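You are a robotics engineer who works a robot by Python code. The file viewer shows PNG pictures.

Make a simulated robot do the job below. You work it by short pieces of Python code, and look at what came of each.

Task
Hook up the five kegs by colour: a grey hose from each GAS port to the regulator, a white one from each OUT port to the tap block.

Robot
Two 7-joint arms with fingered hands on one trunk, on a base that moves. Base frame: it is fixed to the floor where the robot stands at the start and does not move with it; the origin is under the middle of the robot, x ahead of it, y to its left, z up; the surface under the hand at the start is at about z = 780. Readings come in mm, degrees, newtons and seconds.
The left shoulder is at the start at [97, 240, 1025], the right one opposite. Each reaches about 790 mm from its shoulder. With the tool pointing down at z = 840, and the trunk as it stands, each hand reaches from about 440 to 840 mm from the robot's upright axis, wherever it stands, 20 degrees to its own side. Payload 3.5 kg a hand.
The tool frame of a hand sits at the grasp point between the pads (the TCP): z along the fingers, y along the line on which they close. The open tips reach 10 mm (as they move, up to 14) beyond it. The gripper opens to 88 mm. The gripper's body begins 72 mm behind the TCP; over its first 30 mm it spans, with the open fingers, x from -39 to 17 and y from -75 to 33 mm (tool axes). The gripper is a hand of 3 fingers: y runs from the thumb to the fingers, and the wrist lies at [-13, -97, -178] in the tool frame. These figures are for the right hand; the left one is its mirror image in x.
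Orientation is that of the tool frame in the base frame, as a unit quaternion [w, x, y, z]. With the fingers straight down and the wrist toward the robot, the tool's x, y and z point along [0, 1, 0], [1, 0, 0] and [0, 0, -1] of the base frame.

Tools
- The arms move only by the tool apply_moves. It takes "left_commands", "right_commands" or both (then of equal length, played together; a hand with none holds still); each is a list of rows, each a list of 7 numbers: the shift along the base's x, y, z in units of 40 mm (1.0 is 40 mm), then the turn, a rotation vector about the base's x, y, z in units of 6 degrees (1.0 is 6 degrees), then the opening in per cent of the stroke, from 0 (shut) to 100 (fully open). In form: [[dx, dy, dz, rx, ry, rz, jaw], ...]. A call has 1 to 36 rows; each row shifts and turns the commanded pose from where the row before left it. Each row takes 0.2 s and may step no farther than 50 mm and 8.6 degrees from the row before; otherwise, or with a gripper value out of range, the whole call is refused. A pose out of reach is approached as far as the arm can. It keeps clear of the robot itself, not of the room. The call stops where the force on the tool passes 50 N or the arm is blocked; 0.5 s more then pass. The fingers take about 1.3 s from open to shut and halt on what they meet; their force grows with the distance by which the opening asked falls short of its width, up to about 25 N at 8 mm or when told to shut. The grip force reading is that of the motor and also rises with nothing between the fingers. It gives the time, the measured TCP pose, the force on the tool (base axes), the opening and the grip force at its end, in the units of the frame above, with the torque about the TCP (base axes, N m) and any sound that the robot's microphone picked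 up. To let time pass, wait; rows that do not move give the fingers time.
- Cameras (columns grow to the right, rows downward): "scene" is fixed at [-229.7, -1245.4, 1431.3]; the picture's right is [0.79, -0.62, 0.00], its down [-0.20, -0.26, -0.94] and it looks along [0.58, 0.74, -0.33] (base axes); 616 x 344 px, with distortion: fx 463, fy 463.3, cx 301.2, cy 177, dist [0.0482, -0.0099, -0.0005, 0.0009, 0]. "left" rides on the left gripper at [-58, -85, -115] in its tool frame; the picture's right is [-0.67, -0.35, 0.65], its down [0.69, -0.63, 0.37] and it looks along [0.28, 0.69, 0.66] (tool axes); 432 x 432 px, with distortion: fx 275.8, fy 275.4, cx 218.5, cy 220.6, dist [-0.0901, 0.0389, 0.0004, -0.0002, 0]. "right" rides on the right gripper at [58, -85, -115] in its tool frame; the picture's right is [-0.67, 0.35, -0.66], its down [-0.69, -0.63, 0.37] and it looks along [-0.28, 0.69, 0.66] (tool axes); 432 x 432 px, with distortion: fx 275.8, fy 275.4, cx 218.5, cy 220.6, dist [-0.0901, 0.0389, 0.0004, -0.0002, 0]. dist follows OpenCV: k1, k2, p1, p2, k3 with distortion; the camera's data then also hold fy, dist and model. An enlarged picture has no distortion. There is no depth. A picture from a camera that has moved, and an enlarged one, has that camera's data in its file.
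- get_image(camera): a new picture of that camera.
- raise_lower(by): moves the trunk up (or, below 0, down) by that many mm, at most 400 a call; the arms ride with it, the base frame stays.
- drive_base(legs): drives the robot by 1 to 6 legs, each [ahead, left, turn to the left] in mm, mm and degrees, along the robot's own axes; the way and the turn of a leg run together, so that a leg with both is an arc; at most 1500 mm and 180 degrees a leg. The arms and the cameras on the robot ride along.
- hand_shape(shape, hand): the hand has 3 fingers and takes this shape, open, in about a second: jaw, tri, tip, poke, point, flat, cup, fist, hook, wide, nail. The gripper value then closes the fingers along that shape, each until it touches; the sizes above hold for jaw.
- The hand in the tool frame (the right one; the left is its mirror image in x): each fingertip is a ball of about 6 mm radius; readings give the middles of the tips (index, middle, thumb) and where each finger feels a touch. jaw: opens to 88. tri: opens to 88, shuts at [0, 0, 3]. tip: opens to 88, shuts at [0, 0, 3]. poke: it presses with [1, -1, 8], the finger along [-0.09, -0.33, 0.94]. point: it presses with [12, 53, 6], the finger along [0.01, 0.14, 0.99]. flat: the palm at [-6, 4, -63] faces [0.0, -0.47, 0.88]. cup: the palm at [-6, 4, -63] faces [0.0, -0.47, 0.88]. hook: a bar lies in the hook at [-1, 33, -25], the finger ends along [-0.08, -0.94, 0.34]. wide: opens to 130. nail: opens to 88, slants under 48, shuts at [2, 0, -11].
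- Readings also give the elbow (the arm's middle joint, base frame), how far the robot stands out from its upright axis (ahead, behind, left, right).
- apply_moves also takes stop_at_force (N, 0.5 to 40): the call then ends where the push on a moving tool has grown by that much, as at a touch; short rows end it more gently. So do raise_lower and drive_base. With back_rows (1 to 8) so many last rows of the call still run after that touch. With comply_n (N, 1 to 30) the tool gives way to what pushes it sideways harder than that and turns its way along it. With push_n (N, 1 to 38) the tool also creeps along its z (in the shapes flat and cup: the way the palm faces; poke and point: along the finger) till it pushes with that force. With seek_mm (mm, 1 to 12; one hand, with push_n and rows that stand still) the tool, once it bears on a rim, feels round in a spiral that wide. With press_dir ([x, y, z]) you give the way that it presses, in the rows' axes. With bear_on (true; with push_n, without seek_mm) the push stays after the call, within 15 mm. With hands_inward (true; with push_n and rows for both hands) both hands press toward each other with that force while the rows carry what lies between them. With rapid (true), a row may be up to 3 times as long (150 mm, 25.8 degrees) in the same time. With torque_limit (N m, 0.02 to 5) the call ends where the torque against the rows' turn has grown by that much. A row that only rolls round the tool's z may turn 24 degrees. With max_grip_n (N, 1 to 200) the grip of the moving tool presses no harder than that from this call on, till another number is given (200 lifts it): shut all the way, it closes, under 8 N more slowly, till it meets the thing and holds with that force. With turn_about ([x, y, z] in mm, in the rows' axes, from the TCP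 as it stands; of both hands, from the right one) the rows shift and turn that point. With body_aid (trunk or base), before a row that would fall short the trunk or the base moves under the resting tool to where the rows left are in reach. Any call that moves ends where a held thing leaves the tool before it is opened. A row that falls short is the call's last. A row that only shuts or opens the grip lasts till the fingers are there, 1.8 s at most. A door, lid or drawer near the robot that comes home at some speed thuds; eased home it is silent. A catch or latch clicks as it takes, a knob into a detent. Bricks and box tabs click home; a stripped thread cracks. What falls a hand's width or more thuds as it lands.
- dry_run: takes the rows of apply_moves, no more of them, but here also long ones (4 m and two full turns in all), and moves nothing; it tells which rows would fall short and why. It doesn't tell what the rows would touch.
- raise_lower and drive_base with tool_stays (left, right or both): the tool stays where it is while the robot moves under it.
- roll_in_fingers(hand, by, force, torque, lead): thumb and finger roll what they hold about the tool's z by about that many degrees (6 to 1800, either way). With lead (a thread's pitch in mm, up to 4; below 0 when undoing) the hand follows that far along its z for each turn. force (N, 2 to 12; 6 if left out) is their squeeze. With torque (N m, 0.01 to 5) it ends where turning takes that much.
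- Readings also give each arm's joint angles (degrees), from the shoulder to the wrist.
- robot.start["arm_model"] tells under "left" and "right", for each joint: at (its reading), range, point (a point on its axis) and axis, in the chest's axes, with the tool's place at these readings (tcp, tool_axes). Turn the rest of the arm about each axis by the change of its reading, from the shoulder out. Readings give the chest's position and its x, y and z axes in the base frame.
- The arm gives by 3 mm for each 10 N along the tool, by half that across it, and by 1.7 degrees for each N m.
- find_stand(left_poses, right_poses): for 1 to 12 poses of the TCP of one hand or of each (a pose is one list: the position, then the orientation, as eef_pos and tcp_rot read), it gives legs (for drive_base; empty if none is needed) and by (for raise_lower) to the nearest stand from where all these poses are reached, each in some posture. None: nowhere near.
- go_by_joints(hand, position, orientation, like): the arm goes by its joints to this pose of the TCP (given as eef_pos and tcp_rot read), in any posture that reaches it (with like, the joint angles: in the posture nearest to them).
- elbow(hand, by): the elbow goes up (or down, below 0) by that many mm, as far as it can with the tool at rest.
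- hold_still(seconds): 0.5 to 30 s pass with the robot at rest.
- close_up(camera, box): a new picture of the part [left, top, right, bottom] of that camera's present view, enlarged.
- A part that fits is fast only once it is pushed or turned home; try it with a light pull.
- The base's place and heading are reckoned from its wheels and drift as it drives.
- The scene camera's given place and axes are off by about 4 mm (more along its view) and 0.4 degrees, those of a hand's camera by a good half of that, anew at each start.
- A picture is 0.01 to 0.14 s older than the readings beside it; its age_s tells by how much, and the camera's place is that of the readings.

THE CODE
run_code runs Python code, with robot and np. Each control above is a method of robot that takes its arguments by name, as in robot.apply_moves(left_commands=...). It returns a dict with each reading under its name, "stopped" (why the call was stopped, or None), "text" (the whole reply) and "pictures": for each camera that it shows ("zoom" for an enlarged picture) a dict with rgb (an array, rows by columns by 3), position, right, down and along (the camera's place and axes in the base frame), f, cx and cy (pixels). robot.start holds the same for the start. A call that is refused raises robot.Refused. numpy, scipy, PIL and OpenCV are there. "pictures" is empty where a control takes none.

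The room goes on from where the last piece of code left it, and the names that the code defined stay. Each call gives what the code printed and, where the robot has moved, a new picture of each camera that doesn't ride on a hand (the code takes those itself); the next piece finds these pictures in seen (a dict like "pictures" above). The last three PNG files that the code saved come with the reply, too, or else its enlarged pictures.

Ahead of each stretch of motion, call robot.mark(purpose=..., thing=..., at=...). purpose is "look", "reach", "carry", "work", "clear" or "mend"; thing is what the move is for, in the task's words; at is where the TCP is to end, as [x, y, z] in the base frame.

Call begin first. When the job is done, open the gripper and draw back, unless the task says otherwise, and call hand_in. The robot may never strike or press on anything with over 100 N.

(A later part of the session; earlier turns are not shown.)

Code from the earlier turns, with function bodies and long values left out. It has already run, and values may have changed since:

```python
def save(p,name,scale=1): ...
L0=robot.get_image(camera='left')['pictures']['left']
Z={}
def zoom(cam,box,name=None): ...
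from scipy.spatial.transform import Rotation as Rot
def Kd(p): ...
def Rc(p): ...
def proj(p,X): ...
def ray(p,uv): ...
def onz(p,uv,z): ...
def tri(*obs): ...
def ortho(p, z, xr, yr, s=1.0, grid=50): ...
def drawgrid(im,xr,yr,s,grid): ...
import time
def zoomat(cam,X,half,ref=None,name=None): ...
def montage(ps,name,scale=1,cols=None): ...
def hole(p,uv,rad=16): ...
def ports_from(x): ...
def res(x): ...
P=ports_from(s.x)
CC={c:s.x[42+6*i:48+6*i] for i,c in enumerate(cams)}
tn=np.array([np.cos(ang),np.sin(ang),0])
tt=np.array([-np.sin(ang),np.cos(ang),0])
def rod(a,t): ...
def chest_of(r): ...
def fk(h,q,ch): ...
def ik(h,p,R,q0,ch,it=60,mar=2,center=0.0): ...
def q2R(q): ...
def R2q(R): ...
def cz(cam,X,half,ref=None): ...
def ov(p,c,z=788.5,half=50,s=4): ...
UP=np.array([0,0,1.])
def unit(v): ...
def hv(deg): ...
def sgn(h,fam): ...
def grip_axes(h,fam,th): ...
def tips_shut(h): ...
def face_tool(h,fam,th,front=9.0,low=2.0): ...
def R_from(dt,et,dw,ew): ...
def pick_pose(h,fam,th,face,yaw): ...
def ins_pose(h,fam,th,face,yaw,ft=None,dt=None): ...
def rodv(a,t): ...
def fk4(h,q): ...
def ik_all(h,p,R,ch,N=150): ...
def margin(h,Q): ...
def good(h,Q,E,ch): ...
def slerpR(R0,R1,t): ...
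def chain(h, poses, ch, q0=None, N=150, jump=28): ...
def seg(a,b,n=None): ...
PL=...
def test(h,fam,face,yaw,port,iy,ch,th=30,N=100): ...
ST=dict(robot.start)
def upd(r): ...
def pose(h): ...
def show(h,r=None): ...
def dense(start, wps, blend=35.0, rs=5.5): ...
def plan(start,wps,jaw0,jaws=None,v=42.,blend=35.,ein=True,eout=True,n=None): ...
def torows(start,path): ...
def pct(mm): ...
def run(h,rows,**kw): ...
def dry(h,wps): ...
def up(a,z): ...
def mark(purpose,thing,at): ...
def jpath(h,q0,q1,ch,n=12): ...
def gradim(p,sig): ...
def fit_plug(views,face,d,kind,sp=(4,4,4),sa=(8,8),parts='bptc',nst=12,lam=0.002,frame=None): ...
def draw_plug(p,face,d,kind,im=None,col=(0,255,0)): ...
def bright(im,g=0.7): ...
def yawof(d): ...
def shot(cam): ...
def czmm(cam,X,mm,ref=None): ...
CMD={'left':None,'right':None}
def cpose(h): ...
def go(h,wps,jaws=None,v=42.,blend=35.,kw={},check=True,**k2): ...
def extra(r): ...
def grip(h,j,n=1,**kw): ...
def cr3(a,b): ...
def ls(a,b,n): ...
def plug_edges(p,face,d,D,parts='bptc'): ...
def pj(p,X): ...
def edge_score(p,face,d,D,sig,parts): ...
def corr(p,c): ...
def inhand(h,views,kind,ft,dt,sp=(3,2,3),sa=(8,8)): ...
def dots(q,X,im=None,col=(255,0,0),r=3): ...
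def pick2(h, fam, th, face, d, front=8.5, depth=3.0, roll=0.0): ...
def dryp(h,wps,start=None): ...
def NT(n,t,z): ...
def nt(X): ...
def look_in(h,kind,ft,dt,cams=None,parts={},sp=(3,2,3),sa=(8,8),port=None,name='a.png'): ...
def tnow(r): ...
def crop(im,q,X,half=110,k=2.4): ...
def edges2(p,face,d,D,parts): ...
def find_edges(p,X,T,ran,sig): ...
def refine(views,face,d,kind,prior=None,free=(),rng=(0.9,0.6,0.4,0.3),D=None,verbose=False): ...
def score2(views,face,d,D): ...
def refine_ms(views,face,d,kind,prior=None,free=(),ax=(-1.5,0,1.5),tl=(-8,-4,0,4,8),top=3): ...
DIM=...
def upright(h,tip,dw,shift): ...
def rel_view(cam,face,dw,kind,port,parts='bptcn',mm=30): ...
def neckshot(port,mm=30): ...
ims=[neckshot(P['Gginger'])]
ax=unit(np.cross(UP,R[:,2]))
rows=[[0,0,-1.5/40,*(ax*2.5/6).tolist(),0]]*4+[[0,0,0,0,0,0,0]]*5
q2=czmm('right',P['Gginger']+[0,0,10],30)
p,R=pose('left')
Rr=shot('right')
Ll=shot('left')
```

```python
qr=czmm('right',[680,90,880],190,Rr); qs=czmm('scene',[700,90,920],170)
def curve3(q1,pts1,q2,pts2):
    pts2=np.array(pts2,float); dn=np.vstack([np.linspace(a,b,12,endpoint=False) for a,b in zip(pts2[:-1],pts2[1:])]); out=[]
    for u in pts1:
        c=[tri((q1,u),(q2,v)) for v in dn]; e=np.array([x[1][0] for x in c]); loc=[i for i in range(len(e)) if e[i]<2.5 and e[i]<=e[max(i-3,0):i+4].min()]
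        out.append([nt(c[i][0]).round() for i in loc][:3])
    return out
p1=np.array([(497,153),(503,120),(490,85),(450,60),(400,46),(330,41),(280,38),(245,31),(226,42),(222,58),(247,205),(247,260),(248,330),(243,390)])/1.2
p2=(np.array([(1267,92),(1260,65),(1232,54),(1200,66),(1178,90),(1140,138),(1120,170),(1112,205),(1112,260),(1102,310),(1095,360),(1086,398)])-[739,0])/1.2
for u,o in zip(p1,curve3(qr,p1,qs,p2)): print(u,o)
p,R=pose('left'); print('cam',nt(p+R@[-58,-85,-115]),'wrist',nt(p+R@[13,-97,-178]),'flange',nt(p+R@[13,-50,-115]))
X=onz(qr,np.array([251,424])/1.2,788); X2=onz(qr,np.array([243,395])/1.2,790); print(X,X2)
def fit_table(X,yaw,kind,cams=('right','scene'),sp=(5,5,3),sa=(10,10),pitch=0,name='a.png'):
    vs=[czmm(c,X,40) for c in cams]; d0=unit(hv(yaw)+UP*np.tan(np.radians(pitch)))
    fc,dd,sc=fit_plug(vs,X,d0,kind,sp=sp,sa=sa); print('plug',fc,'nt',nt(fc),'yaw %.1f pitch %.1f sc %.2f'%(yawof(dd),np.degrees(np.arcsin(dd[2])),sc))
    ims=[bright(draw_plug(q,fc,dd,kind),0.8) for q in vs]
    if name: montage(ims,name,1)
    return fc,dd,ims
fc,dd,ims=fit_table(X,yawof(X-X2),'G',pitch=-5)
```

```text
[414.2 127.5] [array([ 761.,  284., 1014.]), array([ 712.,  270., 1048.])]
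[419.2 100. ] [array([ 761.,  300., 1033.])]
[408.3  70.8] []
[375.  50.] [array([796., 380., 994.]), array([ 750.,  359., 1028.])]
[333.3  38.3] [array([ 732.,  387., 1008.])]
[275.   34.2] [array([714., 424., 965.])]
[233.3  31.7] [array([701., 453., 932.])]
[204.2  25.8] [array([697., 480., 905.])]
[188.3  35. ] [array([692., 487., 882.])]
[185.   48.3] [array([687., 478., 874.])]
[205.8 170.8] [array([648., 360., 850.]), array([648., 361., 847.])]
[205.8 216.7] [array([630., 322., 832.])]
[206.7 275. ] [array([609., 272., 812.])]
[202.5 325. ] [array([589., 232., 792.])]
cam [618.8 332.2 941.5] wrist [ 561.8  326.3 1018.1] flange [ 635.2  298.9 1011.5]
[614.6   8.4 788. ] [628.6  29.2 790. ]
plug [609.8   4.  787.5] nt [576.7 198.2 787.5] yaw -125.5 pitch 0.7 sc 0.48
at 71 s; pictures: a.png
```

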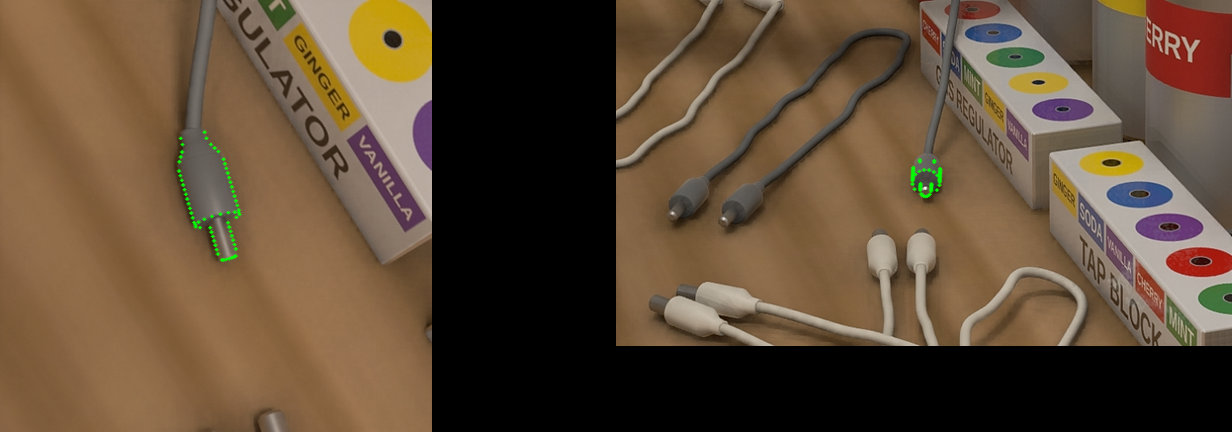

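```python
src=r'''
def pick3(h,fam,th,face,yaw,front=7.5,roll=5.,side=0.,zt=779.8,op=21.):
    # table pick: plug lies flat; thumb rolled down; TCP height from the tips' ends on the table
    best=None
    for sg in (1,-1):
        a,ft,dt=pick2(h,fam,th,face,hv(yaw),front=front,depth=3.5,roll=sg*roll)
        if a[1][2,1]>=0: best=(a,ft,dt)
    (p,R),ft,dt=best; m=1 if h=='right' else -1; y=op/2+6.2
    T=np.array([[5*m,y,3],[-9*m,y,3],[0,-y,2.8]]); low=(T@R[2]).min()-7.4*abs(R[2,2])-4.9*abs(R[2,0])
    z0=p[2]; p=p.copy(); p[2]=zt-low
    yh=unit(np.r_[R[:2,1],0]); p=p+yh*(side+0.7)
    return (p,R),ft,dt
def settle(h):
    if CMD[h] is not None:
        p,R=pose(h)
        if np.linalg.norm(CMD[h][0]-p)>1.0: CMD[h]=None
def plan_ok(h,wps,N=200):
    poses=[pose(h)]
    for w in wps: poses+=seg(poses[-1],w)
    v,path=chain(h,poses,chest_of(ST),q0=np.array(ST[h+'_joint angles']),N=N); print('chain',v,None if path is None else path[-1].round()); return path
'''
open('/workdir/mot3.py','w').write(src); exec(src)
TH=12; BF,BY=fc,yawof(dd)
a,FT,DT=pick3('left','B',TH,BF,BY); print(a[0],FT)
s=cpose('left'); back=-unit(np.r_[s[1][:2,2],0])
w1=(s[0]+back*55+[0,0,12],s[1]); w2=(NT(610,225,930),slerpR(s[1],a[1],0.55))
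b=ins_pose('left','B',TH,P['Rginger']+[0,0,10],-3,FT,DT)
plan_ok('left',[w1,w2,up(a,50),a,up(a,60),up(b,45),b]); dryp('left',[up(a,50),up(b,45),b])
mark('reach','grey hose for the ginger keg, second plug',a[0])
r=go('left',[w1,w2,up(a,50)],jaws=[pct(36),pct(28),pct(24)])
fc,dd,ims=fit_table(BF,BY,'G',('left','scene'),sp=(3,3,2),sa=(6,4))
```

```text
[617.6  14.3 792.2] [-12.    0.    6.1]
chain 30.0 [ 87.  46. -81.  94. -11. -31.  29. 392. 354. 981.]
v 42 28 every row is in reach
left fingertips at the last pose, as now bent (base frame): [[690.0, -21.0, 847.0], [694.0, -21.0, 861.0], [693.0, 27.0, 852.0]]
t 75.1 stop None left p [617.8, 13.1, 841.9] F [-0.2, -0.5, -0.5] w 23.5 gf 0.0 q [122, 48, -115, 92, 98, -20, 48] elb [395, 314, 1144]
   err [ 0.2 -1.2 -0.3] ang 0.24 rows 17
plug [609.4   3.1 788.7] nt [576.6 197.3 788.7] yaw -125.3 pitch -0.2 sc 0.50
at 75 s; pictures: scene, a.png
```

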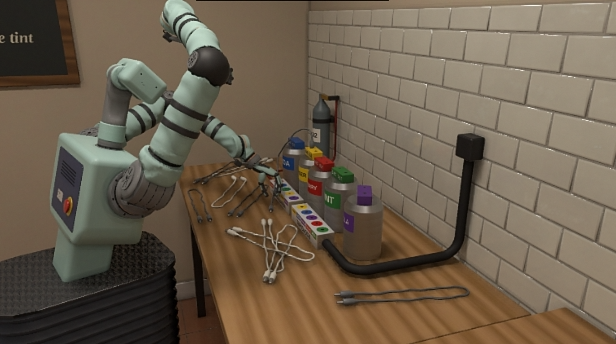

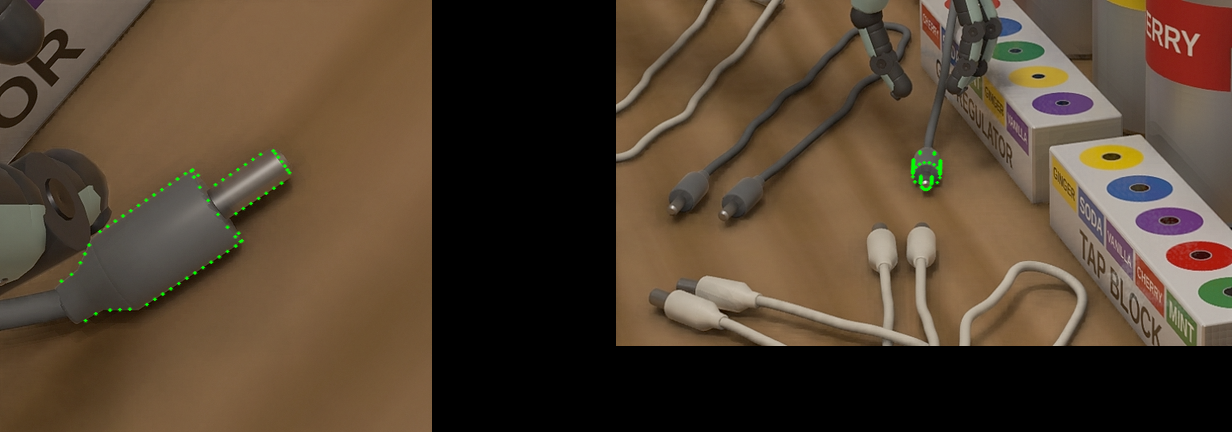

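```python
a,FT,DT=pick3('left','B',TH,fc,yawof(dd),op=23); settle('left')
r=go('left',[up(a,-0.3)],v=22,jaws=[pct(23)]); print(ST['left_fingertips'])
r=grip('left',0,max_grip_n=6,push_n=3,press_dir=[0,0,-1]); CMD['left']=None; print(ST['left_fingertips'])
mark('carry','grey hose for the ginger keg, second plug',P['Rginger']+[0,0,12])
r=go('left',[up(pose('left'),45)],v=20,kw=dict(max_grip_n=20)); print(ST['left_fingertips'])
def hand_fit(h,kind,ft,dt,parts='bpc',ax=(-3,-1.5,0,1.5,3),tl=(-8,-4,0,4,8),name='a.png',coarse=True,mm=24,yprior=1.0):
    p,R=pose(h); q=czmm(h,p+R@ft,mm); q['parts']='fpc'; f,d=p+R@ft,R@dt
    if coarse: f,d,sc=fit_plug([q],f,d,kind,sp=(3,0.7,2),sa=(4,8),frame=R,nst=4)
    q['parts']=parts; out=refine_ms([q],f,d,kind,ax=ax,tl=tl); sc,f,d,info,ims=out[0]
    f1,d1=R.T@(f-p),R.T@d; print('inhand',f1,d1.round(3).tolist(),'z0 %.1f y0 %.1f'%(f1[2]-d1[2]*f1[0]/d1[0],f1[1]-d1[1]*f1[0]/d1[0]),'sc %.3f'%sc,info['inl'])
    if name: montage(ims,name,1.2)
    return f1,d1,ims[0],q
f1,d1,im,q=hand_fit('left','G',FT,DT)
```

```text
t 76.3 stop None left p [617.0, 13.9, 793.2] F [0.1, 0.4, 3.3] w 21.6 gf 0.0 q [120, 45, -118, 91, 83, -14, 59] elb [403, 307, 1119]
   | left_touch: [-, -, [5.8, -19.6, 10.4]]
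   err [-0.3  0.4  1.2] ang 0.35 rows 4
[[-5.3, 16.8, 3.0], [9.3, 16.6, 4.1], [0.2, -19.1, 3.1]]
t 77.2 stop None left p [617.0, 13.4, 791.4] F [-0.2, -0.6, 1.6] w 11.3 gf 6.6 q [120, 45, -118, 91, 83, -14, 59] elb [405, 308, 1118]
   | left_touch: [[-5.5, 7.2, 2.5], [10.7, 7.7, 5.1], [0.1, -7.7, 4.1]]
[[-4.6, 11.1, 2.7], [9.6, 9.9, 2.3], [-0.7, -12.6, 1.9]]
t 78.3 stop None left p [616.0, 12.5, 836.7] F [-0.5, -0.3, -0.4] w 8.9 gf 13.7 q [124, 48, -117, 93, 97, -18, 49] elb [394, 314, 1145]
   | left_touch: [[-5.5, 7.3, 3.2], [9.5, 5.7, 3.8], [0.1, -7.5, 3.3]]
   err [-1.  -0.9  0.3] ang 0.00 rows 4
[[-5.9, 10.1, 2.9], [9.8, 9.5, 2.6], [-0.1, -12.4, 2.7]]
inhand [-10.8   1.5   8.6] [-0.98, 0.014, 0.199] z0 6.4 y0 1.3 sc 0.208 [0.72]
at 78 s; pictures: scene, a.png
```

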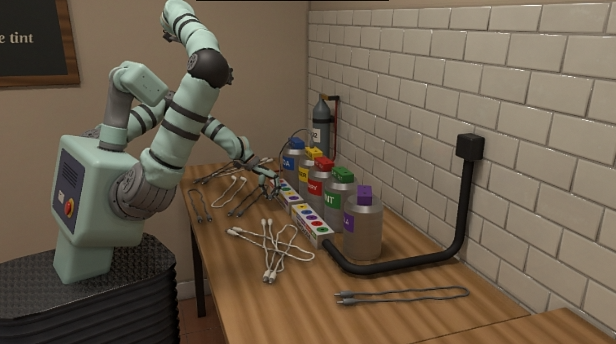

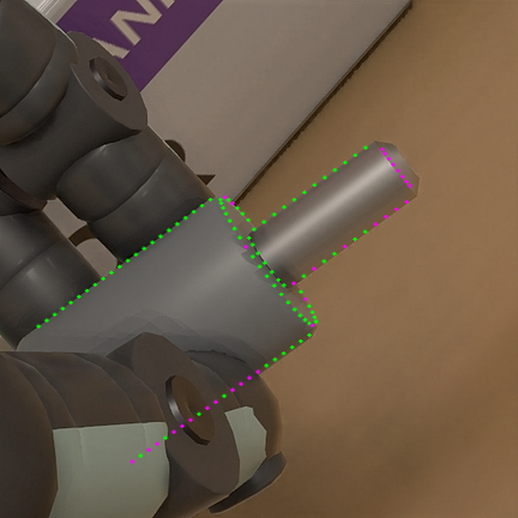

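```python
DIM['G']['pin']=16.1; DIM['W']['pin']=16.1; DIM['G']['ch']=0.8; DIM['W']['ch']=0.8
los=unit(f1-np.array([-58,-85,-115])); FT=f1-los*(1.3+0.3)/los[1]; DT=d1; print(FT)
IY=-3; OFF=np.array([0.5,-2.0,0])
b=ins_pose('left','B',TH,P['Rginger']+OFF+[0,0,16+9],IY,FT,DT); settle('left')
s=cpose('left'); mid=(b[0]*0.7+s[0]*0.3+[0,0,25],slerpR(s[1],b[1],0.8))
r=go('left',[mid,b],v=38); print(ST['left_fingertips'])
f1,d1,im,q=hand_fit('left','G',FT,DT,name=None)
p,R=pose('left'); tipw=p+R@(f1+16.1*d1); print('tip-port',tipw-P['Rginger'],(R@d1).round(3).tolist())
q1=czmm('left',P['Rginger']+[0,0,10],25); q2=czmm('right',P['Rginger'],30); q3=czmm('scene',P['Rginger'],30)
montage([im,bright(dots(q1,P['Rginger'],r=1)),bright(crop(q2['rgb'],q2,P['Rginger']+[0,0,15],90,2.4)),bright(crop(q3['rgb'],q3,P['Rginger']+[0,0,15],65,3.32))],'a.png',1)
```

```text
[-11.7  -0.1   6.3]
t 82.6 stop None left p [689.2, 2.6, 869.6] F [0.1, 0.7, 0.2] w 9.0 gf 14.6 q [106, 47, -104, 97, -16, -39, 57] elb [408, 333, 1060]
   | left_touch: [[-5.0, 6.8, 2.8], [8.3, 6.2, 3.3], [-0.3, -7.9, 3.3]]
   err [-0.2  0.4  1.1] ang 0.50 rows 17
[[-4.5, 10.4, 3.5], [9.8, 9.5, 2.6], [-0.6, -12.6, 2.1]]
inhand [-13.6   0.5   9. ] [-0.985, 0.07, 0.159] z0 6.8 y0 -0.5 sc 0.217 [0.8]
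tip-port [ 1.7 -3.4  7.6] [-0.048, -0.061, -0.997]
at 83 s; pictures: scene, a.png
```

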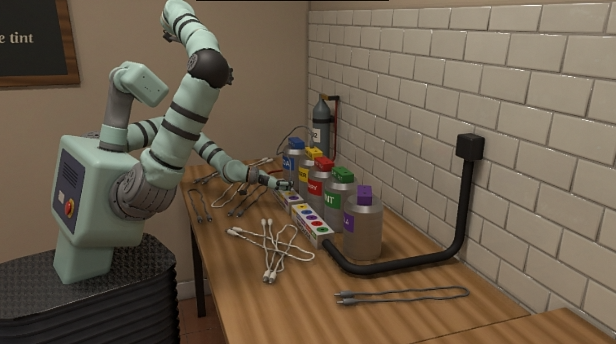

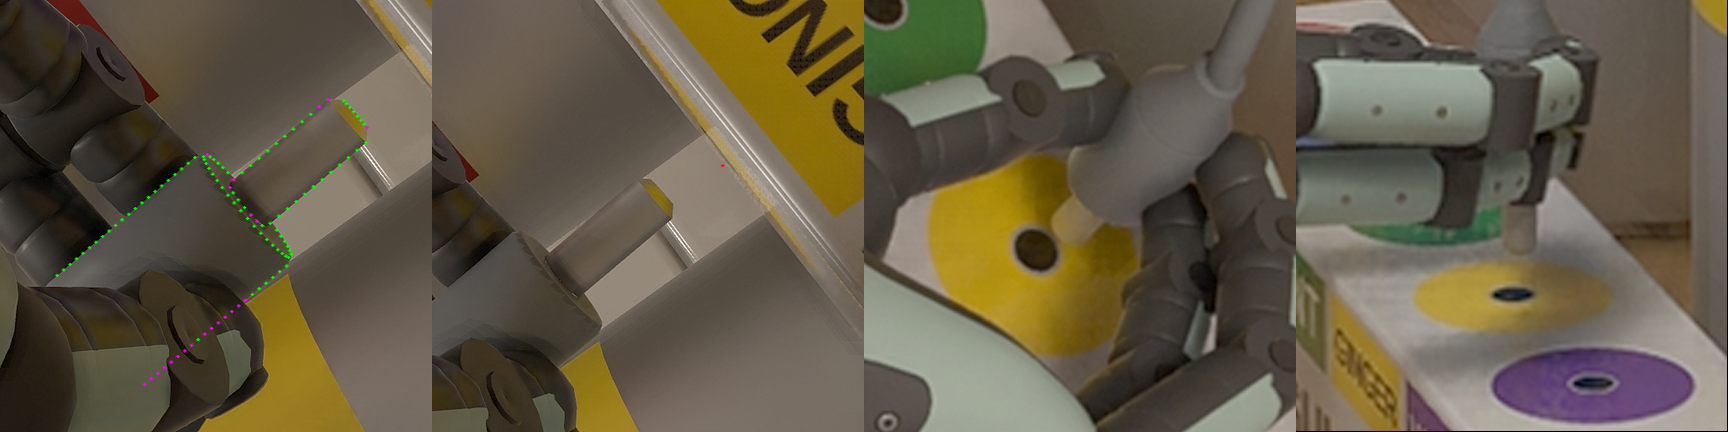

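```python
def uncrop(q,X,half,k,uv):
    u,v=proj(q,np.array([X]))[0]; return np.array([uv[0]/k-half+u,uv[1]/k-half+v])
X0=P['Rginger']+[0,0,15]
T_,e1=tri((q2,uncrop(q2,X0,90,2.4,(1072-864,225))),(q3,uncrop(q3,X0,65,3.32,(1520-1296,251))))
H_,e2=tri((q2,uncrop(q2,X0,90,2.4,(1035-864,249))),(q3,uncrop(q3,X0,65,3.32,(1513-1296,294))))
print(T_-H_,H_-P['Rginger'],e1,e2,'left-frame port offset',tipw-(T_-H_)-P['Rginger'])
```

```text
[ 1.5 -0.9  8.6] [ 0.5  0.6 -0.5] [0.5, 0.5] [0.0, 0.0] left-frame port offset [ 0.2 -2.5 -1. ]
at 83 s; pictures: none, as the robot has not moved
```

```python
dw=unit(0.8*(R@d1)-0.2*UP); settle('left'); CMD['left']=None
b=upright('left',tipw,dw,[-1.5,0.9,-5.5]); FT,DT=f1,d1
mark('work','grey hose plug into the regulator GINGER port',b[0]+[0,0,-19])
r=go('left',[b],v=20,n=3)
r=go('left',[up(b,-15)],v=4,ein=False,eout=False,kw=dict(stop_at_force=7)); print(ST['left_fingertips'],'sank',b[0][2]-pose('left')[0][2])
def three(h,port,other=True,name='a.png'):
    X0=port+[0,0,15]; o='right' if h=='left' else 'left'; q1=czmm(h,X0,28); q3=czmm('scene',port,30); ims=[bright(q1['rgb']),bright(crop(q3['rgb'],q3,X0,65,3.32))]; q2=None
    if other: q2=czmm(o,port,30); ims.append(bright(crop(q2['rgb'],q2,X0,90,2.4)))
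    montage(ims,name,1); return q1,q3,q2
_=three('left',P['Rginger'])
```

```text
t 83.7 stop None left p [687.6, 3.1, 862.2] F [-0.7, -0.6, 0.0] w 9.0 gf 13.4 q [106, 46, -105, 97, -16, -42, 55] elb [407, 329, 1056]
   | left_touch: [[-5.5, 6.8, 2.2], [8.7, 5.5, 2.6], [-1.3, -7.9, 3.1]]
   err [ 1.1  1.1 -1.7] ang 0.45 rows 3
t 85.0 stop None left p [687.2, 1.7, 849.1] F [0.0, -2.0, 5.5] w 9.0 gf 19.6 q [104, 46, -104, 96, -18, -42, 55] elb [407, 329, 1044]
   | left_touch: [[-6.3, 7.7, 3.2], [8.8, 5.9, 3.2], [-0.2, -8.1, 1.7]]
   err [ 0.7 -0.3  0.2] ang 0.53 rows 4
[[-4.5, 10.4, 3.5], [10.0, 9.9, 3.2], [0.1, -11.5, 2.7]] sank 14.818542646360129
at 86 s; pictures: scene, a.png
```

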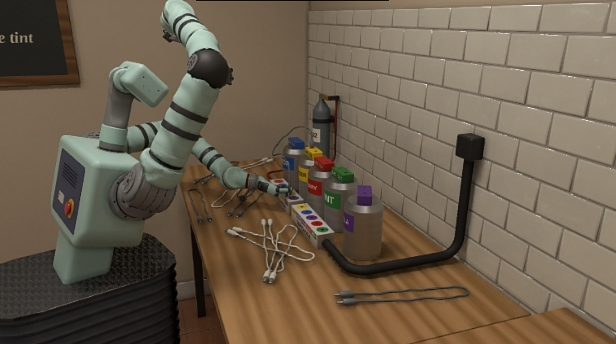

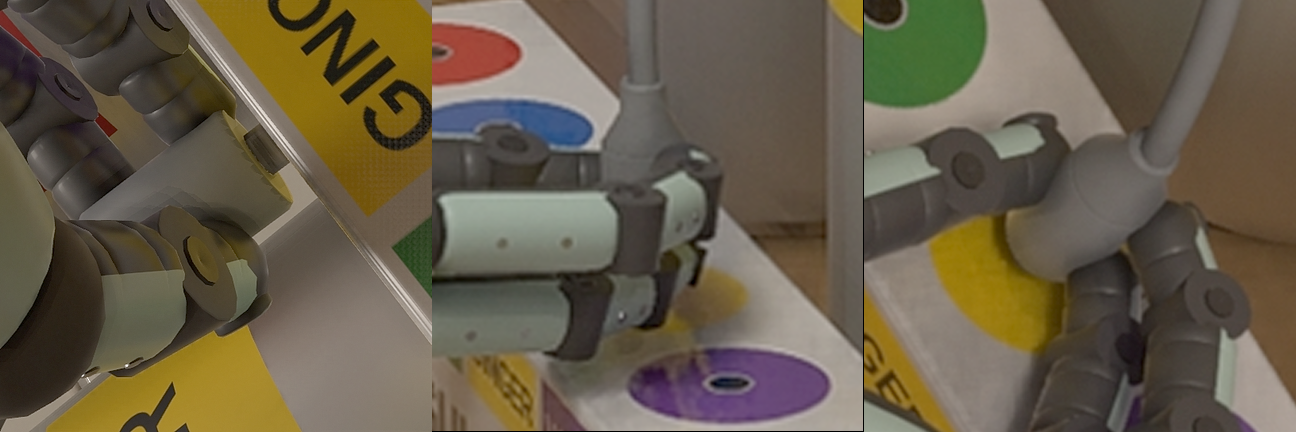

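```python
def press(h,tilt=6,F=26,n=4):
    p,R=pose(h); ax=unit(np.cross(UP,R[:,2]))
    rows=[[0,0,-1.5/40,*(ax*tilt/3/6).tolist(),0]]*3+[[0,0,0,0,0,0,0]]*n
    r=run(h,rows,push_n=F,press_dir=[0,0,-1],max_grip_n=25); CMD[h]=None; print(ST[h+'_fingertips']); return 'snap' in r['text']
ok=press('left'); print(ok)
_=three('left',P['Rginger'])
```

```text
t 87.4 stop None left p [687.5, 1.9, 838.8] F [0.2, -0.1, 25.9] w 7.7 gf 24.9 q [104, 45, -105, 94, -15, -37, 55] elb [412, 325, 1046]
   | left_mean force: [0.7, -0.78, 20.7]
   | left_touch: [[-4.8, 7.6, 5.6], [9.0, 5.8, 2.4], [2.8, -8.1, 2.3]]
   | right_mean force: [-0.2, 0.08, -0.1]
   | heard: snap
[[-2.6, 9.6, 3.4], [11.0, 10.6, 2.1], [2.6, -11.3, 1.7]]
True
at 88 s; pictures: scene, a.png
```

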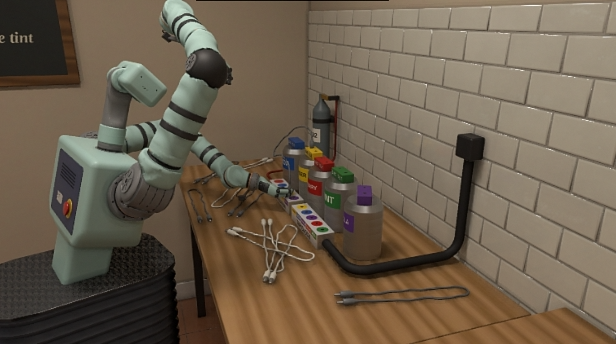

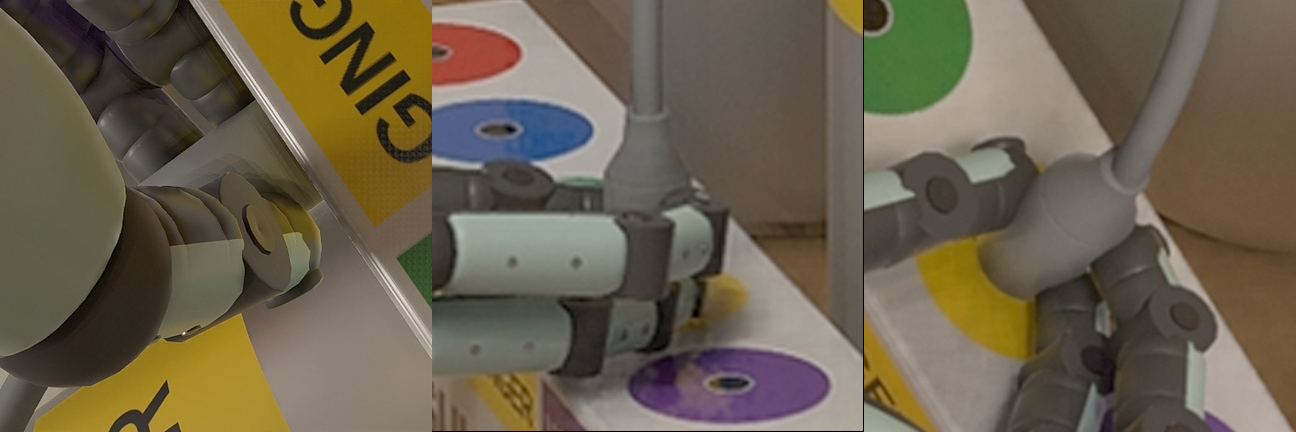

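```python
def release(h,thing,op=30,dz=15):
    p,R=pose(h); mark('clear',thing,p+[0,0,4])
    r=run(h,[[0,0,dz/3/40,0,0,0,pct(op*f)] for f in (0.45,0.8,1.0)]); CMD[h]=None
release('left','grey plug in the regulator GINGER port')
def survey(name='a.png',box=(175,110,415,310)):
    q=corr(robot.close_up(camera='scene',box=list(box))['pictures']['zoom'],CC['scene']); save({'rgb':bright(q['rgb'],0.85)},name,1.6); return q
qs=survey(); Rr=shot('right'); qr=czmm('right',[700,100,900],260,Rr); save({'rgb':bright(qr['rgb'],0.85)},'b.png',1.5)
```

```text
t 89.2 stop None left p [688.8, 3.7, 841.4] F [0.3, 0.9, 0.6] w 29.6 gf 0.2 q [106, 46, -105, 95, -13, -36, 54] elb [409, 326, 1056]
   | left_touch: [[-10.6, 21.6, 5.2], -, -]
at 89 s; pictures: scene, a.png, b.png
```

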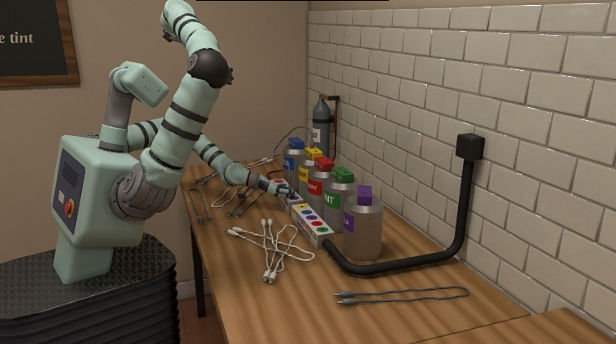

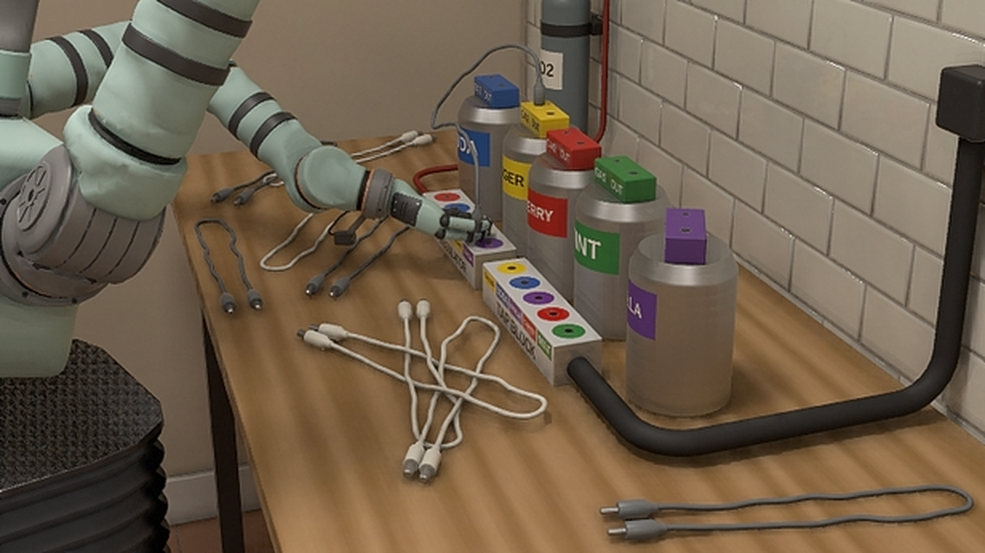

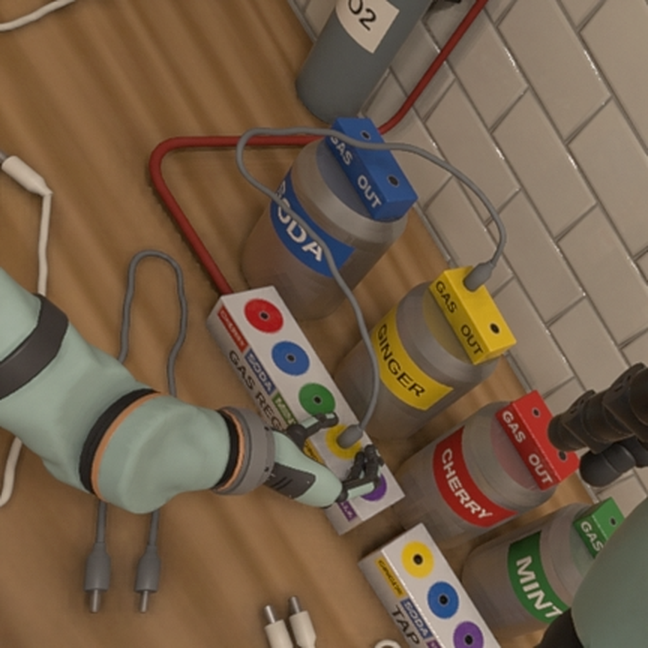

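```python
S2=corr(shot('scene'),CC['scene'])
q=corr(robot.close_up(camera='scene',box=[0,190,270,344])['pictures']['zoom'],CC['scene']); im=bright(q['rgb'],0.55).copy()
for z,col in ((700,(255,0,0)),(750,(0,255,0)),(800,(0,160,255))):
    X=np.array([[238*np.cos(t),238*np.sin(t),z] for t in np.linspace(0,2*np.pi,60)]); im=dots(q,X,im,col,1.2)
im=dots(q,[NT(300,t,780) for t in range(-400,900,25)],im,(255,255,0),1.2)
save({'rgb':im},'a.png',1.8)
for uv in ((424,300),(462,598),(530,648),(864,548)): print(nt(onz(corr(L0,CC['left']),np.array(uv)/2,780)))
print('wall',[nt(onz(corr(L0,CC['left']),np.array(uv)/2,780)) for uv in ((422,285),(480,252))],[nt(onz(S2,uv,780)) for uv in ((480,277),(530,315))])
```

```text
[936.6 826.8 780. ]
[385.6 837.5 780. ]
[302.  754.8 780. ]
[293.7 424.2 780. ]
wall [array([978.4, 826.2, 780. ]), array([948.5, 694.5, 780. ])] [array([ 979.9, -395.1,  780. ]), array([ 977. , -565.4,  780. ])]
at 89 s; pictures: a.png
```

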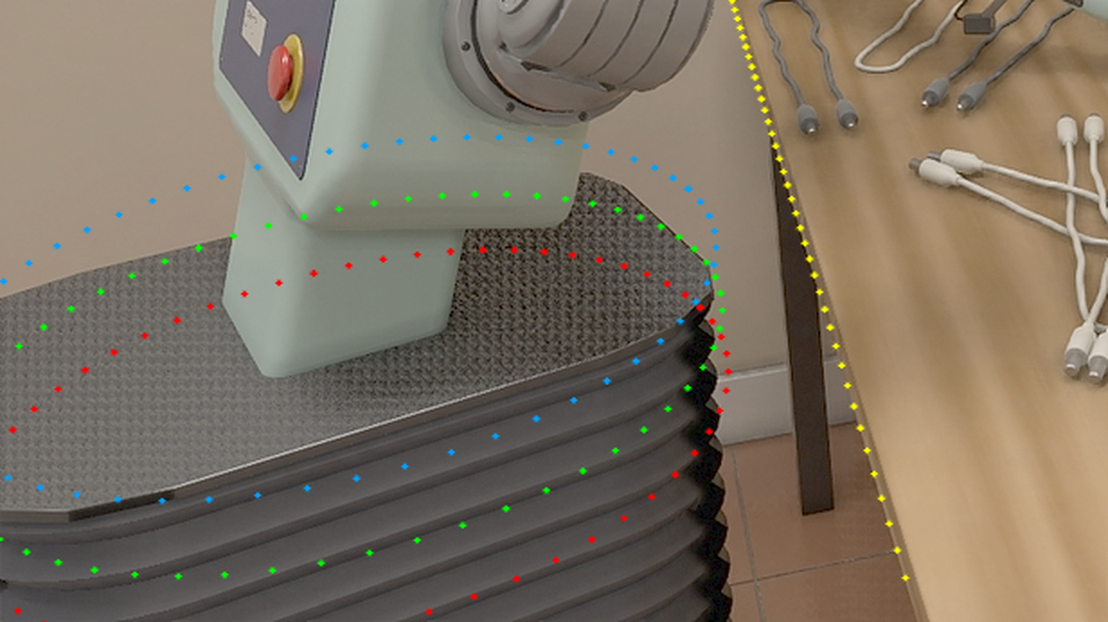

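```python
for z in (755,): print([onz(q,np.array(uv)/1.8,z)[:2].round().tolist() for uv in ((0,511),(70,512),(640,355),(712,297),(711,265),(620,185),(585,173),(75,275))])
print('side wall',[nt(onz(corr(L0,CC['left']),np.array(uv)/2,0)).round() for uv in ((625,665),(680,860))])
CH0=(np.array([58.5,0,1036.3]),np.array([[0.9577,0,-0.2878],[0,1,0],[0.2878,0,0.9577]]).T)
def stand_ch(n,t,hd,dz=0):
    Rz=Rot.from_euler('z',hd-18.6,degrees=True).as_matrix(); return (NT(n,t,dz)+Rz@CH0[0],Rz@CH0[1])
def test2(h,fam,th,face,yaw,port,iy,ch,N=60):
    a,ft,dt=pick3(h,fam,th,[face[0],face[1],788],yaw); b=ins_pose(h,fam,th,P[port],iy,ft,dt)
    a1=up(a,60); b1=up(b,45)
    for pz in (a,b):
        Q,E=ik_all(h,*pz,ch,N)
        if not len(Q) or not good(h,Q,E,ch).any(): return -50,None
    return chain(h,[a]+seg(a,a1)+seg(a1,b1,n=max(len(seg(a1,b1))*2//3,3))+seg(b1,b),ch,N=N,jump=36)
PL['W2']=([690,385],75)
t0=time.time()
for st in ((0,300,0),(0,450,0),(0,450,-25),(0,550,-25),(0,300,-25)):
    ch=stand_ch(*st); print('stand',st)
    for k,port in (('G1','Gsoda'),('W1','Osoda'),('W2','Oginger'),('G3','Gcherry')):
        o=[]
        for h in ('left','right'):
            for fam in 'BA':
                vs_=[round(test2(h,fam,8,*PL[k],port,-18.6+dy,ch)[0]) for dy in (-25,0,25)]
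                if max(vs_)>0: o.append('%s%s %s'%(h[0],fam,vs_))
        print('  ',k,o)
print(time.time()-t0)
```

```text
[[-218.0, -65.0], [-186.0, -91.0], [145.0, -129.0], [215.0, -86.0], [234.0, -41.0], [231.0, 128.0], [217.0, 167.0], [-137.0, 229.0]]
side wall [array([399., 966.,   0.]), array([ 15., 965.,   0.])]
stand (0, 300, 0)
   G1 ['lB [12, 11, 9]', 'lA [6, 6, 6]']
   W1 []
   W2 ['lB [26, 26, -5]', 'lA [11, -50, -50]', 'rB [12, 12, 12]']
   G3 ['lB [22, 22, 22]', 'lA [9, -50, -50]', 'rB [-4, 30, 30]', 'rA [5, 4, -5]']
stand (0, 450, 0)
   G1 ['lA [-2, 5, -50]', 'rB [29, 29, 30]', 'rA [-50, 11, 11]']
   W1 ['lA [12, 7, -50]']
   W2 ['lB [9, 25, -50]', 'rB [30, 30, 30]']
   G3 ['rB [10, 30, 30]', 'rA [2, -2, 2]']
stand (0, 450, -25)
   G1 ['lA [4, 4, 3]']
   W1 ['lB [29, 11, -5]', 'lA [-4, 12, -5]']
   W2 ['lB [30, 2, 0]', 'rB [9, 9, -50]']
   G3 ['lB [24, 25, 25]', 'rB [24, 30, -50]', 'rA [-50, 9, 26]']
stand (0, 550, -25)
   G1 ['lA [-4, 6, -50]', 'rB [13, 18, -50]', 'rA [-50, -50, 3]']
   W1 ['lB [29, 14, 8]', 'lA [3, 10, -50]']
   W2 ['lB [30, 1, -3]', 'rB [28, -50, -50]']
   G3 ['lB [30, 21, -50]', 'rB [28, -50, -50]', 'rA [-50, 19, 24]']
stand (0, 300, -25)
   G1 ['lB [7, 4, 2]', 'lA [8, 3, 6]']
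   W1 ['lB [-15, -16, 21]']
   W2 ['lB [30, 11, -4]']
   G3 ['lA [-2, 6, -50]', 'rB [-4, 20, -50]', 'rA [-50, -50, 15]']
23.7270565032959
at 89 s; pictures: none, as the robot has not moved
```

```python
def good(h,Q,E,ch):
    El=(E-ch[0])@ch[1]; side=El[:,1]*(1 if h=='left' else -1)
    return ((E[:,2]>870)|(E@tn<200))&((side>210)|(El[:,0]>220))&(E@tt<870)
t0=time.time()
for k,port in (('G1','Gsoda'),('W1','Osoda'),('W2','Oginger'),('G3','Gcherry')):
    print(k)
    for hd in (10,0,-12,-25,-40):
        o=[]
        for t in (200,280,360,440,520):
            ch=stand_ch(10,t,hd)
            o.append('%d:%s'%(t,[round(test2('left','B',8,*PL[k],port,-18.6+dy,ch,N=50)[0]) for dy in (-25,0,20)]))
        print('  hd',hd,' '.join(o).replace('-50','x'))
print(time.time()-t0)
```

```text
G1
  hd 10 200:[28, 27, 24] 280:[15, 15, 15] 360:[6, 6, 6] 440:[-13, -12, -12] 520:[-13, -12, -12]
  hd 0 200:[25, 24, 21] 280:[12, 12, 11] 360:[-5, 0, -6] 440:[-14, -13, -13] 520:[x, x, x]
  hd -12 200:[22, 20, 16] 280:[9, 7, 6] 360:[x, x, x] 440:[x, x, x] 520:[x, x, x]
  hd -25 200:[23, 18, 13] 280:[10, 6, 3] 360:[-14, -13, -13] 440:[x, x, x] 520:[x, x, x]
  hd -40 200:[16, 16, 16] 280:[13, 10, 3] 360:[1, -11, -11] 440:[x, x, x] 520:[x, x, x]
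W1
  hd 10 200:[x, x, x] 280:[x, x, x] 360:[x, x, x] 440:[x, x, x] 520:[x, x, x]
  hd 0 200:[x, x, x] 280:[x, x, x] 360:[x, x, x] 440:[x, x, x] 520:[x, x, x]
  hd -12 200:[x, x, x] 280:[x, x, x] 360:[x, x, x] 440:[-15, -16, 5] 520:[-15, -17, -5]
  hd -25 200:[x, x, x] 280:[-14, -16, 21] 360:[23, 17, 7] 440:[28, 9, 7] 520:[30, 12, 16]
  hd -40 200:[x, x, x] 280:[-14, 20, 15] 360:[20, 19, 14] 440:[30, 20, 10] 520:[28, 16, 14]
W2
  hd 10 200:[15, 15, 15] 280:[20, 20, -4] 360:[9, 22, -4] 440:[x, x, x] 520:[x, x, x]
  hd 0 200:[22, 22, 8] 280:[28, 27, -4] 360:[30, 28, -4] 440:[30, 25, -4] 520:[x, x, x]
  hd -12 200:[27, 20, -4] 280:[30, 3, -5] 360:[30, 18, -5] 440:[30, 17, -5] 520:[30, -4, x]
  hd -25 200:[24, 17, 7] 280:[30, 12, -2] 360:[30, 4, -2] 440:[30, 1, 0] 520:[30, 0, -5]
  hd -40 200:[16, 22, 16] 280:[18, 22, 8] 360:[22, 17, 0] 440:[30, 8, -3] 520:[22, 1, 4]
G3
  hd 10 200:[17, 17, 17] 280:[27, 27, 18] 360:[x, x, x] 440:[x, x, x] 520:[x, x, x]
  hd 0 200:[7, 7, 7] 280:[17, 17, 18] 360:[30, 30, 15] 440:[x, x, x] 520:[x, x, x]
  hd -12 200:[x, x, x] 280:[5, 5, 5] 360:[19, 19, 19] 440:[30, 30, 9] 520:[x, x, x]
  hd -25 200:[x, x, x] 280:[x, x, x] 360:[6, 6, 6] 440:[21, 21, 22] 520:[30, 30, x]
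  hd -40 200:[x, x, x] 280:[x, x, x] 360:[-14, -12, -12] 440:[6, 6, 6] 520:[23, 23, 23]
34.775726318359375
at 89 s; pictures: none, as the robot has not moved
```

```python
for k,port in (('G1','Gsoda'),('G3','Gcherry'),('G4','Gmint'),('W2','Oginger')):
    print(k,[[round(test2(h,f,8,*PL[k],port,-18.6+dy,CH0,N=80)[0]) for dy in (-25,0,20,35)] for h,f in (('left','B'),('right','B'))])
def insm(h,fam,th,port,iy,ch):
    b=ins_pose(h,fam,th,P[port],iy); Q,E=ik_all(h,*b,ch,80)
    if len(Q): Q=Q[good(h,Q,E,ch)]
    return round(margin(h,Q).max()) if len(Q) else -1
for st in ((0,0,18.6),(10,150,5),(10,240,8),(10,150,-10),(10,380,-28)):
    ch=stand_ch(*st); print(st,{k:[[insm(h,'B',12,k,-18.6+dy,ch) for dy in (-25,0,25)] for h in ('left','right')] for k in ('Rcherry','Rsoda','Tginger','Tsoda')})
qs=corr(robot.close_up(camera='scene',box=[185,145,300,215])['pictures']['zoom'],CC['scene']); save(qs,'a.png',1.5)
```

```text
G1 [[-50, -50, 30, 26], [-50, -50, -50, -50]]
G3 [[-50, 22, 22, 22], [21, 21, 30, 30]]
G4 [[-50, -15, -14, -13], [0, 0, 30, 30]]
W2 [[-50, -50, -50, -50], [-50, -50, -50, -50]]
(0, 0, 18.6) {'Rcherry': [[24, 70, 56], [-1, 29, 41]], 'Rsoda': [[42, 66, 53], [18, 40, 51]], 'Tginger': [[55, 56, 46], [40, 32, 38]], 'Tsoda': [[50, 49, 38], [32, 28, 36]]}
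(10, 150, 5) {'Rcherry': [[61, 41, 33], [22, 39, 49]], 'Rsoda': [[57, 39, 34], [33, 48, 57]], 'Tginger': [[59, 52, 40], [32, 31, 44]], 'Tsoda': [[52, 45, 31], [28, 30, 44]]}
(10, 240, 8) {'Rcherry': [[59, 42, 40], [45, 46, 51]], 'Rsoda': [[58, 44, 44], [47, 39, 46]], 'Tginger': [[40, 33, 17], [23, 28, 44]], 'Tsoda': [[31, 23, 3], [22, 30, 47]]}
(10, 150, -10) {'Rcherry': [[49, 30, 21], [-1, 14, 21]], 'Rsoda': [[44, 27, 21], [7, 25, 32]], 'Tginger': [[42, 35, 41], [49, 47, 61]], 'Tsoda': [[46, 40, 49], [44, 45, 61]]}
(10, 380, -28) {'Rcherry': [[27, 16, 18], [19, 30, 29]], 'Rsoda': [[27, 19, 23], [28, 37, 35]], 'Tginger': [[51, 53, 45], [59, 62, 26]], 'Tsoda': [[59, 53, 35], [62, 63, -1]]}
at 89 s; pictures: a.png
```

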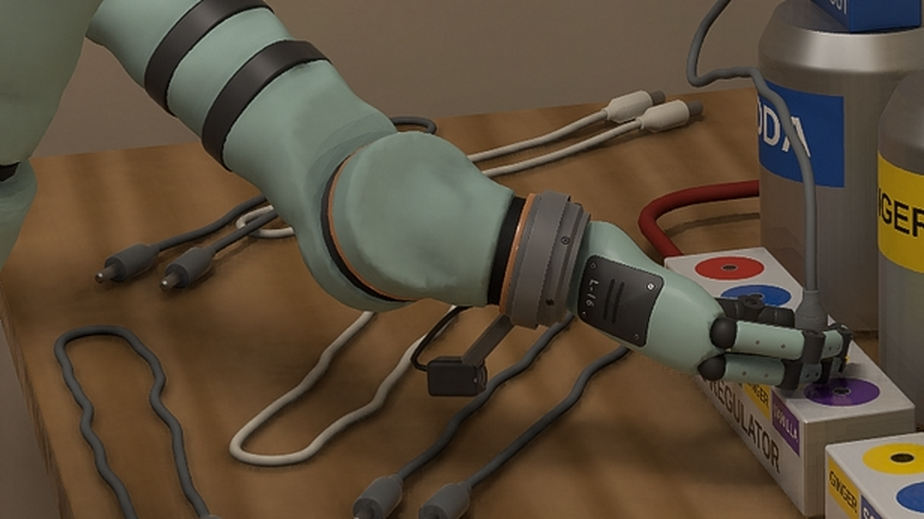

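```python
qs=corr(robot.close_up(camera='scene',box=[175,110,415,310])['pictures']['zoom'],CC['scene'])
p1=np.array([(500,245),(490,205),(460,172),(415,150),(370,143),(320,132),(260,131),(241,148),(248,175),(290,205),(325,245),(345,290),(368,335),(377,380),(368,415)])/1.5
p2=np.array([(539,85),(536,62),(520,47),(500,47),(470,70),(445,92),(433,118),(437,126),(458,124),(472,145),(478,180),(478,210)])/1.6
for u,o in zip(p1,curve3(qr,p1,qs,p2)): print([x.tolist() for x in o])
pG1=Z['pG1']
for f0 in ([555,407,788],[533,439,788]):
    fc,dd,sc=fit_plug([pG1],f0,hv(-152),'G',sp=(3,3,0.01),sa=(6,0.01),nst=4); print(fc,yawof(dd),sc)
TH=8; a,FT,DT=pick3('left','B',TH,[555,407,788],-148); print(a[0])
s=cpose('left'); back=-unit(np.r_[s[1][:2,2],0])
w1=(s[0]+back*50+[0,0,25],s[1]); w2=(NT(480,370,930),slerpR(s[1],a[1],0.55))
for iy in (0,8,16):
    b=ins_pose('left','B',TH,P['Gsoda']+[0,0,10],iy,FT,DT); m=(NT(600,500,1010),slerpR(a[1],b[1],0.65))
    path=plan_ok('left',[w1,w2,up(a,50),a,up(a,60),m,up(b,45),b]); dryp('left',[w1,up(a,50),m,b])
print(path[::4].round())
```

```text
[[759.0, 291.0, 1028.0], [718.0, 278.0, 1057.0]]
[[746.0, 317.0, 1047.0]]
[[790.0, 375.0, 1009.0], [788.0, 373.0, 1011.0], [750.0, 356.0, 1037.0]]
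[[818.0, 436.0, 958.0], [731.0, 388.0, 1023.0]]
[[714.0, 413.0, 1000.0]]
[[698.0, 445.0, 973.0]]
[[680.0, 480.0, 930.0], [719.0, 513.0, 888.0]]
[[672.0, 481.0, 907.0], [682.0, 490.0, 895.0], [760.0, 558.0, 804.0]]
[[669.0, 458.0, 904.0], [752.0, 530.0, 800.0], [755.0, 533.0, 794.0]]
[[653.0, 400.0, 944.0], [676.0, 416.0, 918.0], [722.0, 449.0, 865.0]]
[[642.0, 349.0, 968.0], [676.0, 369.0, 930.0], [678.0, 370.0, 927.0]]
[[628.0, 306.0, 977.0], [628.0, 306.0, 975.0], [652.0, 318.0, 948.0]]
[[615.0, 264.0, 987.0], [635.0, 272.0, 962.0], [668.0, 284.0, 924.0]]
[[600.0, 231.0, 985.0], [601.0, 231.0, 984.0], [608.0, 233.0, 974.0]]
[[658.0, 230.0, 878.0]]
[557.  408.2 788. ] -146.87273169564185 0.5687676646240386
[534.4 438.5 788. ] -151.90227410804738 0.5516862437061724
[566.1 413.5 792. ]
chain 25.237624179533185 [  79.   28.   -2.   53.   86.  -50. -114.  401.  297.  936.]
v 42 25 every row is in reach
left fingertips at the last pose, as now bent (base frame): [[847.0, 159.0, 993.0], [848.0, 159.0, 1007.0], [847.0, 202.0, 999.0]]
chain 25.237624179533185 [ 79.  37. -23.  60.  75. -34. -93. 396. 329. 948.]
v 42 24 every row is in reach
left fingertips at the last pose, as now bent (base frame): [[850.0, 159.0, 993.0], [851.0, 159.0, 1007.0], [844.0, 201.0, 998.0]]
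chain 25.237624179533185 [ 80.  37. -26.  63.  50. -33. -66. 397. 326. 947.]
v 42 24 every row is in reach
left fingertips at the last pose, as now bent (base frame): [[853.0, 159.0, 993.0], [854.0, 159.0, 1007.0], [840.0, 200.0, 998.0]]
[[  92.   47.  -87.   94.   -4.  -31.   27.  400.  348.  999.]
 [  69.   55.  -50.  116.   43.  -49.  -11.  345.  415.  939.]
 [  55.   57.  -15.  118.   90.  -79.  -13.  300.  448.  912.]
 [  45.   67.   -4.   99.  121.  -89.  -17.  253.  489.  931.]
 [  47.   65.   -5.   69.  135. -107.  -21.  260.  483.  927.]
 [  51.   67.   -4.   74.  132. -105.  -19.  270.  484.  946.]
 [  62.   63.   -9.   85.  106.  -86.  -28.  309.  460.  960.]
 [  74.   52.  -17.   82.   76.  -66.  -43.  362.  404.  964.]
 [  82.   37.  -26.   63.   52.  -35.  -66.  400.  325.  959.]]
at 89 s; pictures: scene, 318_zoom.png
```

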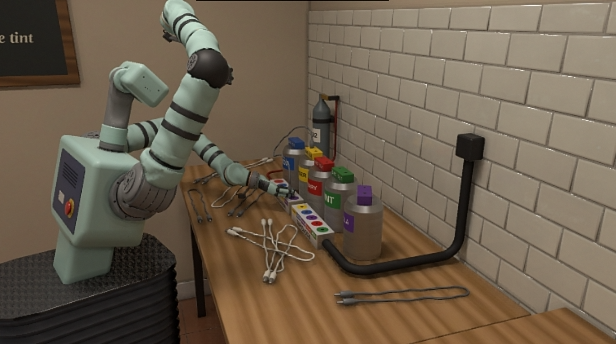

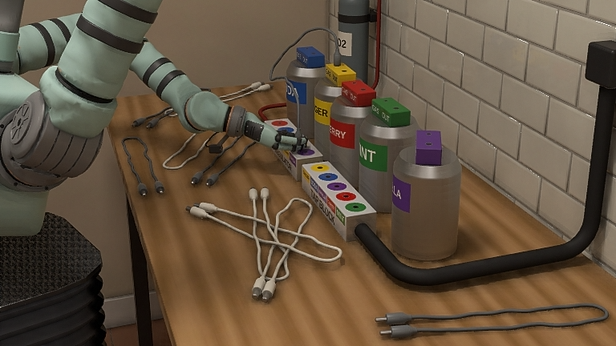

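```python
a,FT,DT=pick3('left','B',TH,[557,407,788],-147,op=24)
mark('reach','grey hose for the soda keg, first plug',a[0])
r=go('left',[w1,w2,up(a,50)],jaws=[pct(30),pct(26),pct(24)])
fc,dd,ims=fit_table([557,407,788],-147,'G',('left','scene'),sp=(3,3,1.5),sa=(6,3))
```

```text
t 94.6 stop None left p [566.1, 412.5, 841.8] F [0.5, 0.2, 0.4] w 24.3 gf 0.0 q [77, 89, -68, 73, 164, -78, -44] elb [251, 506, 1056]
   err [-1.9 -1.2 -0.3] ang 0.25 rows 15
plug [555.6 406.7 789.1] nt [396.9 562.7 789.1] yaw -146.4 pitch -2.8 sc 0.47
at 95 s; pictures: scene, a.png
```

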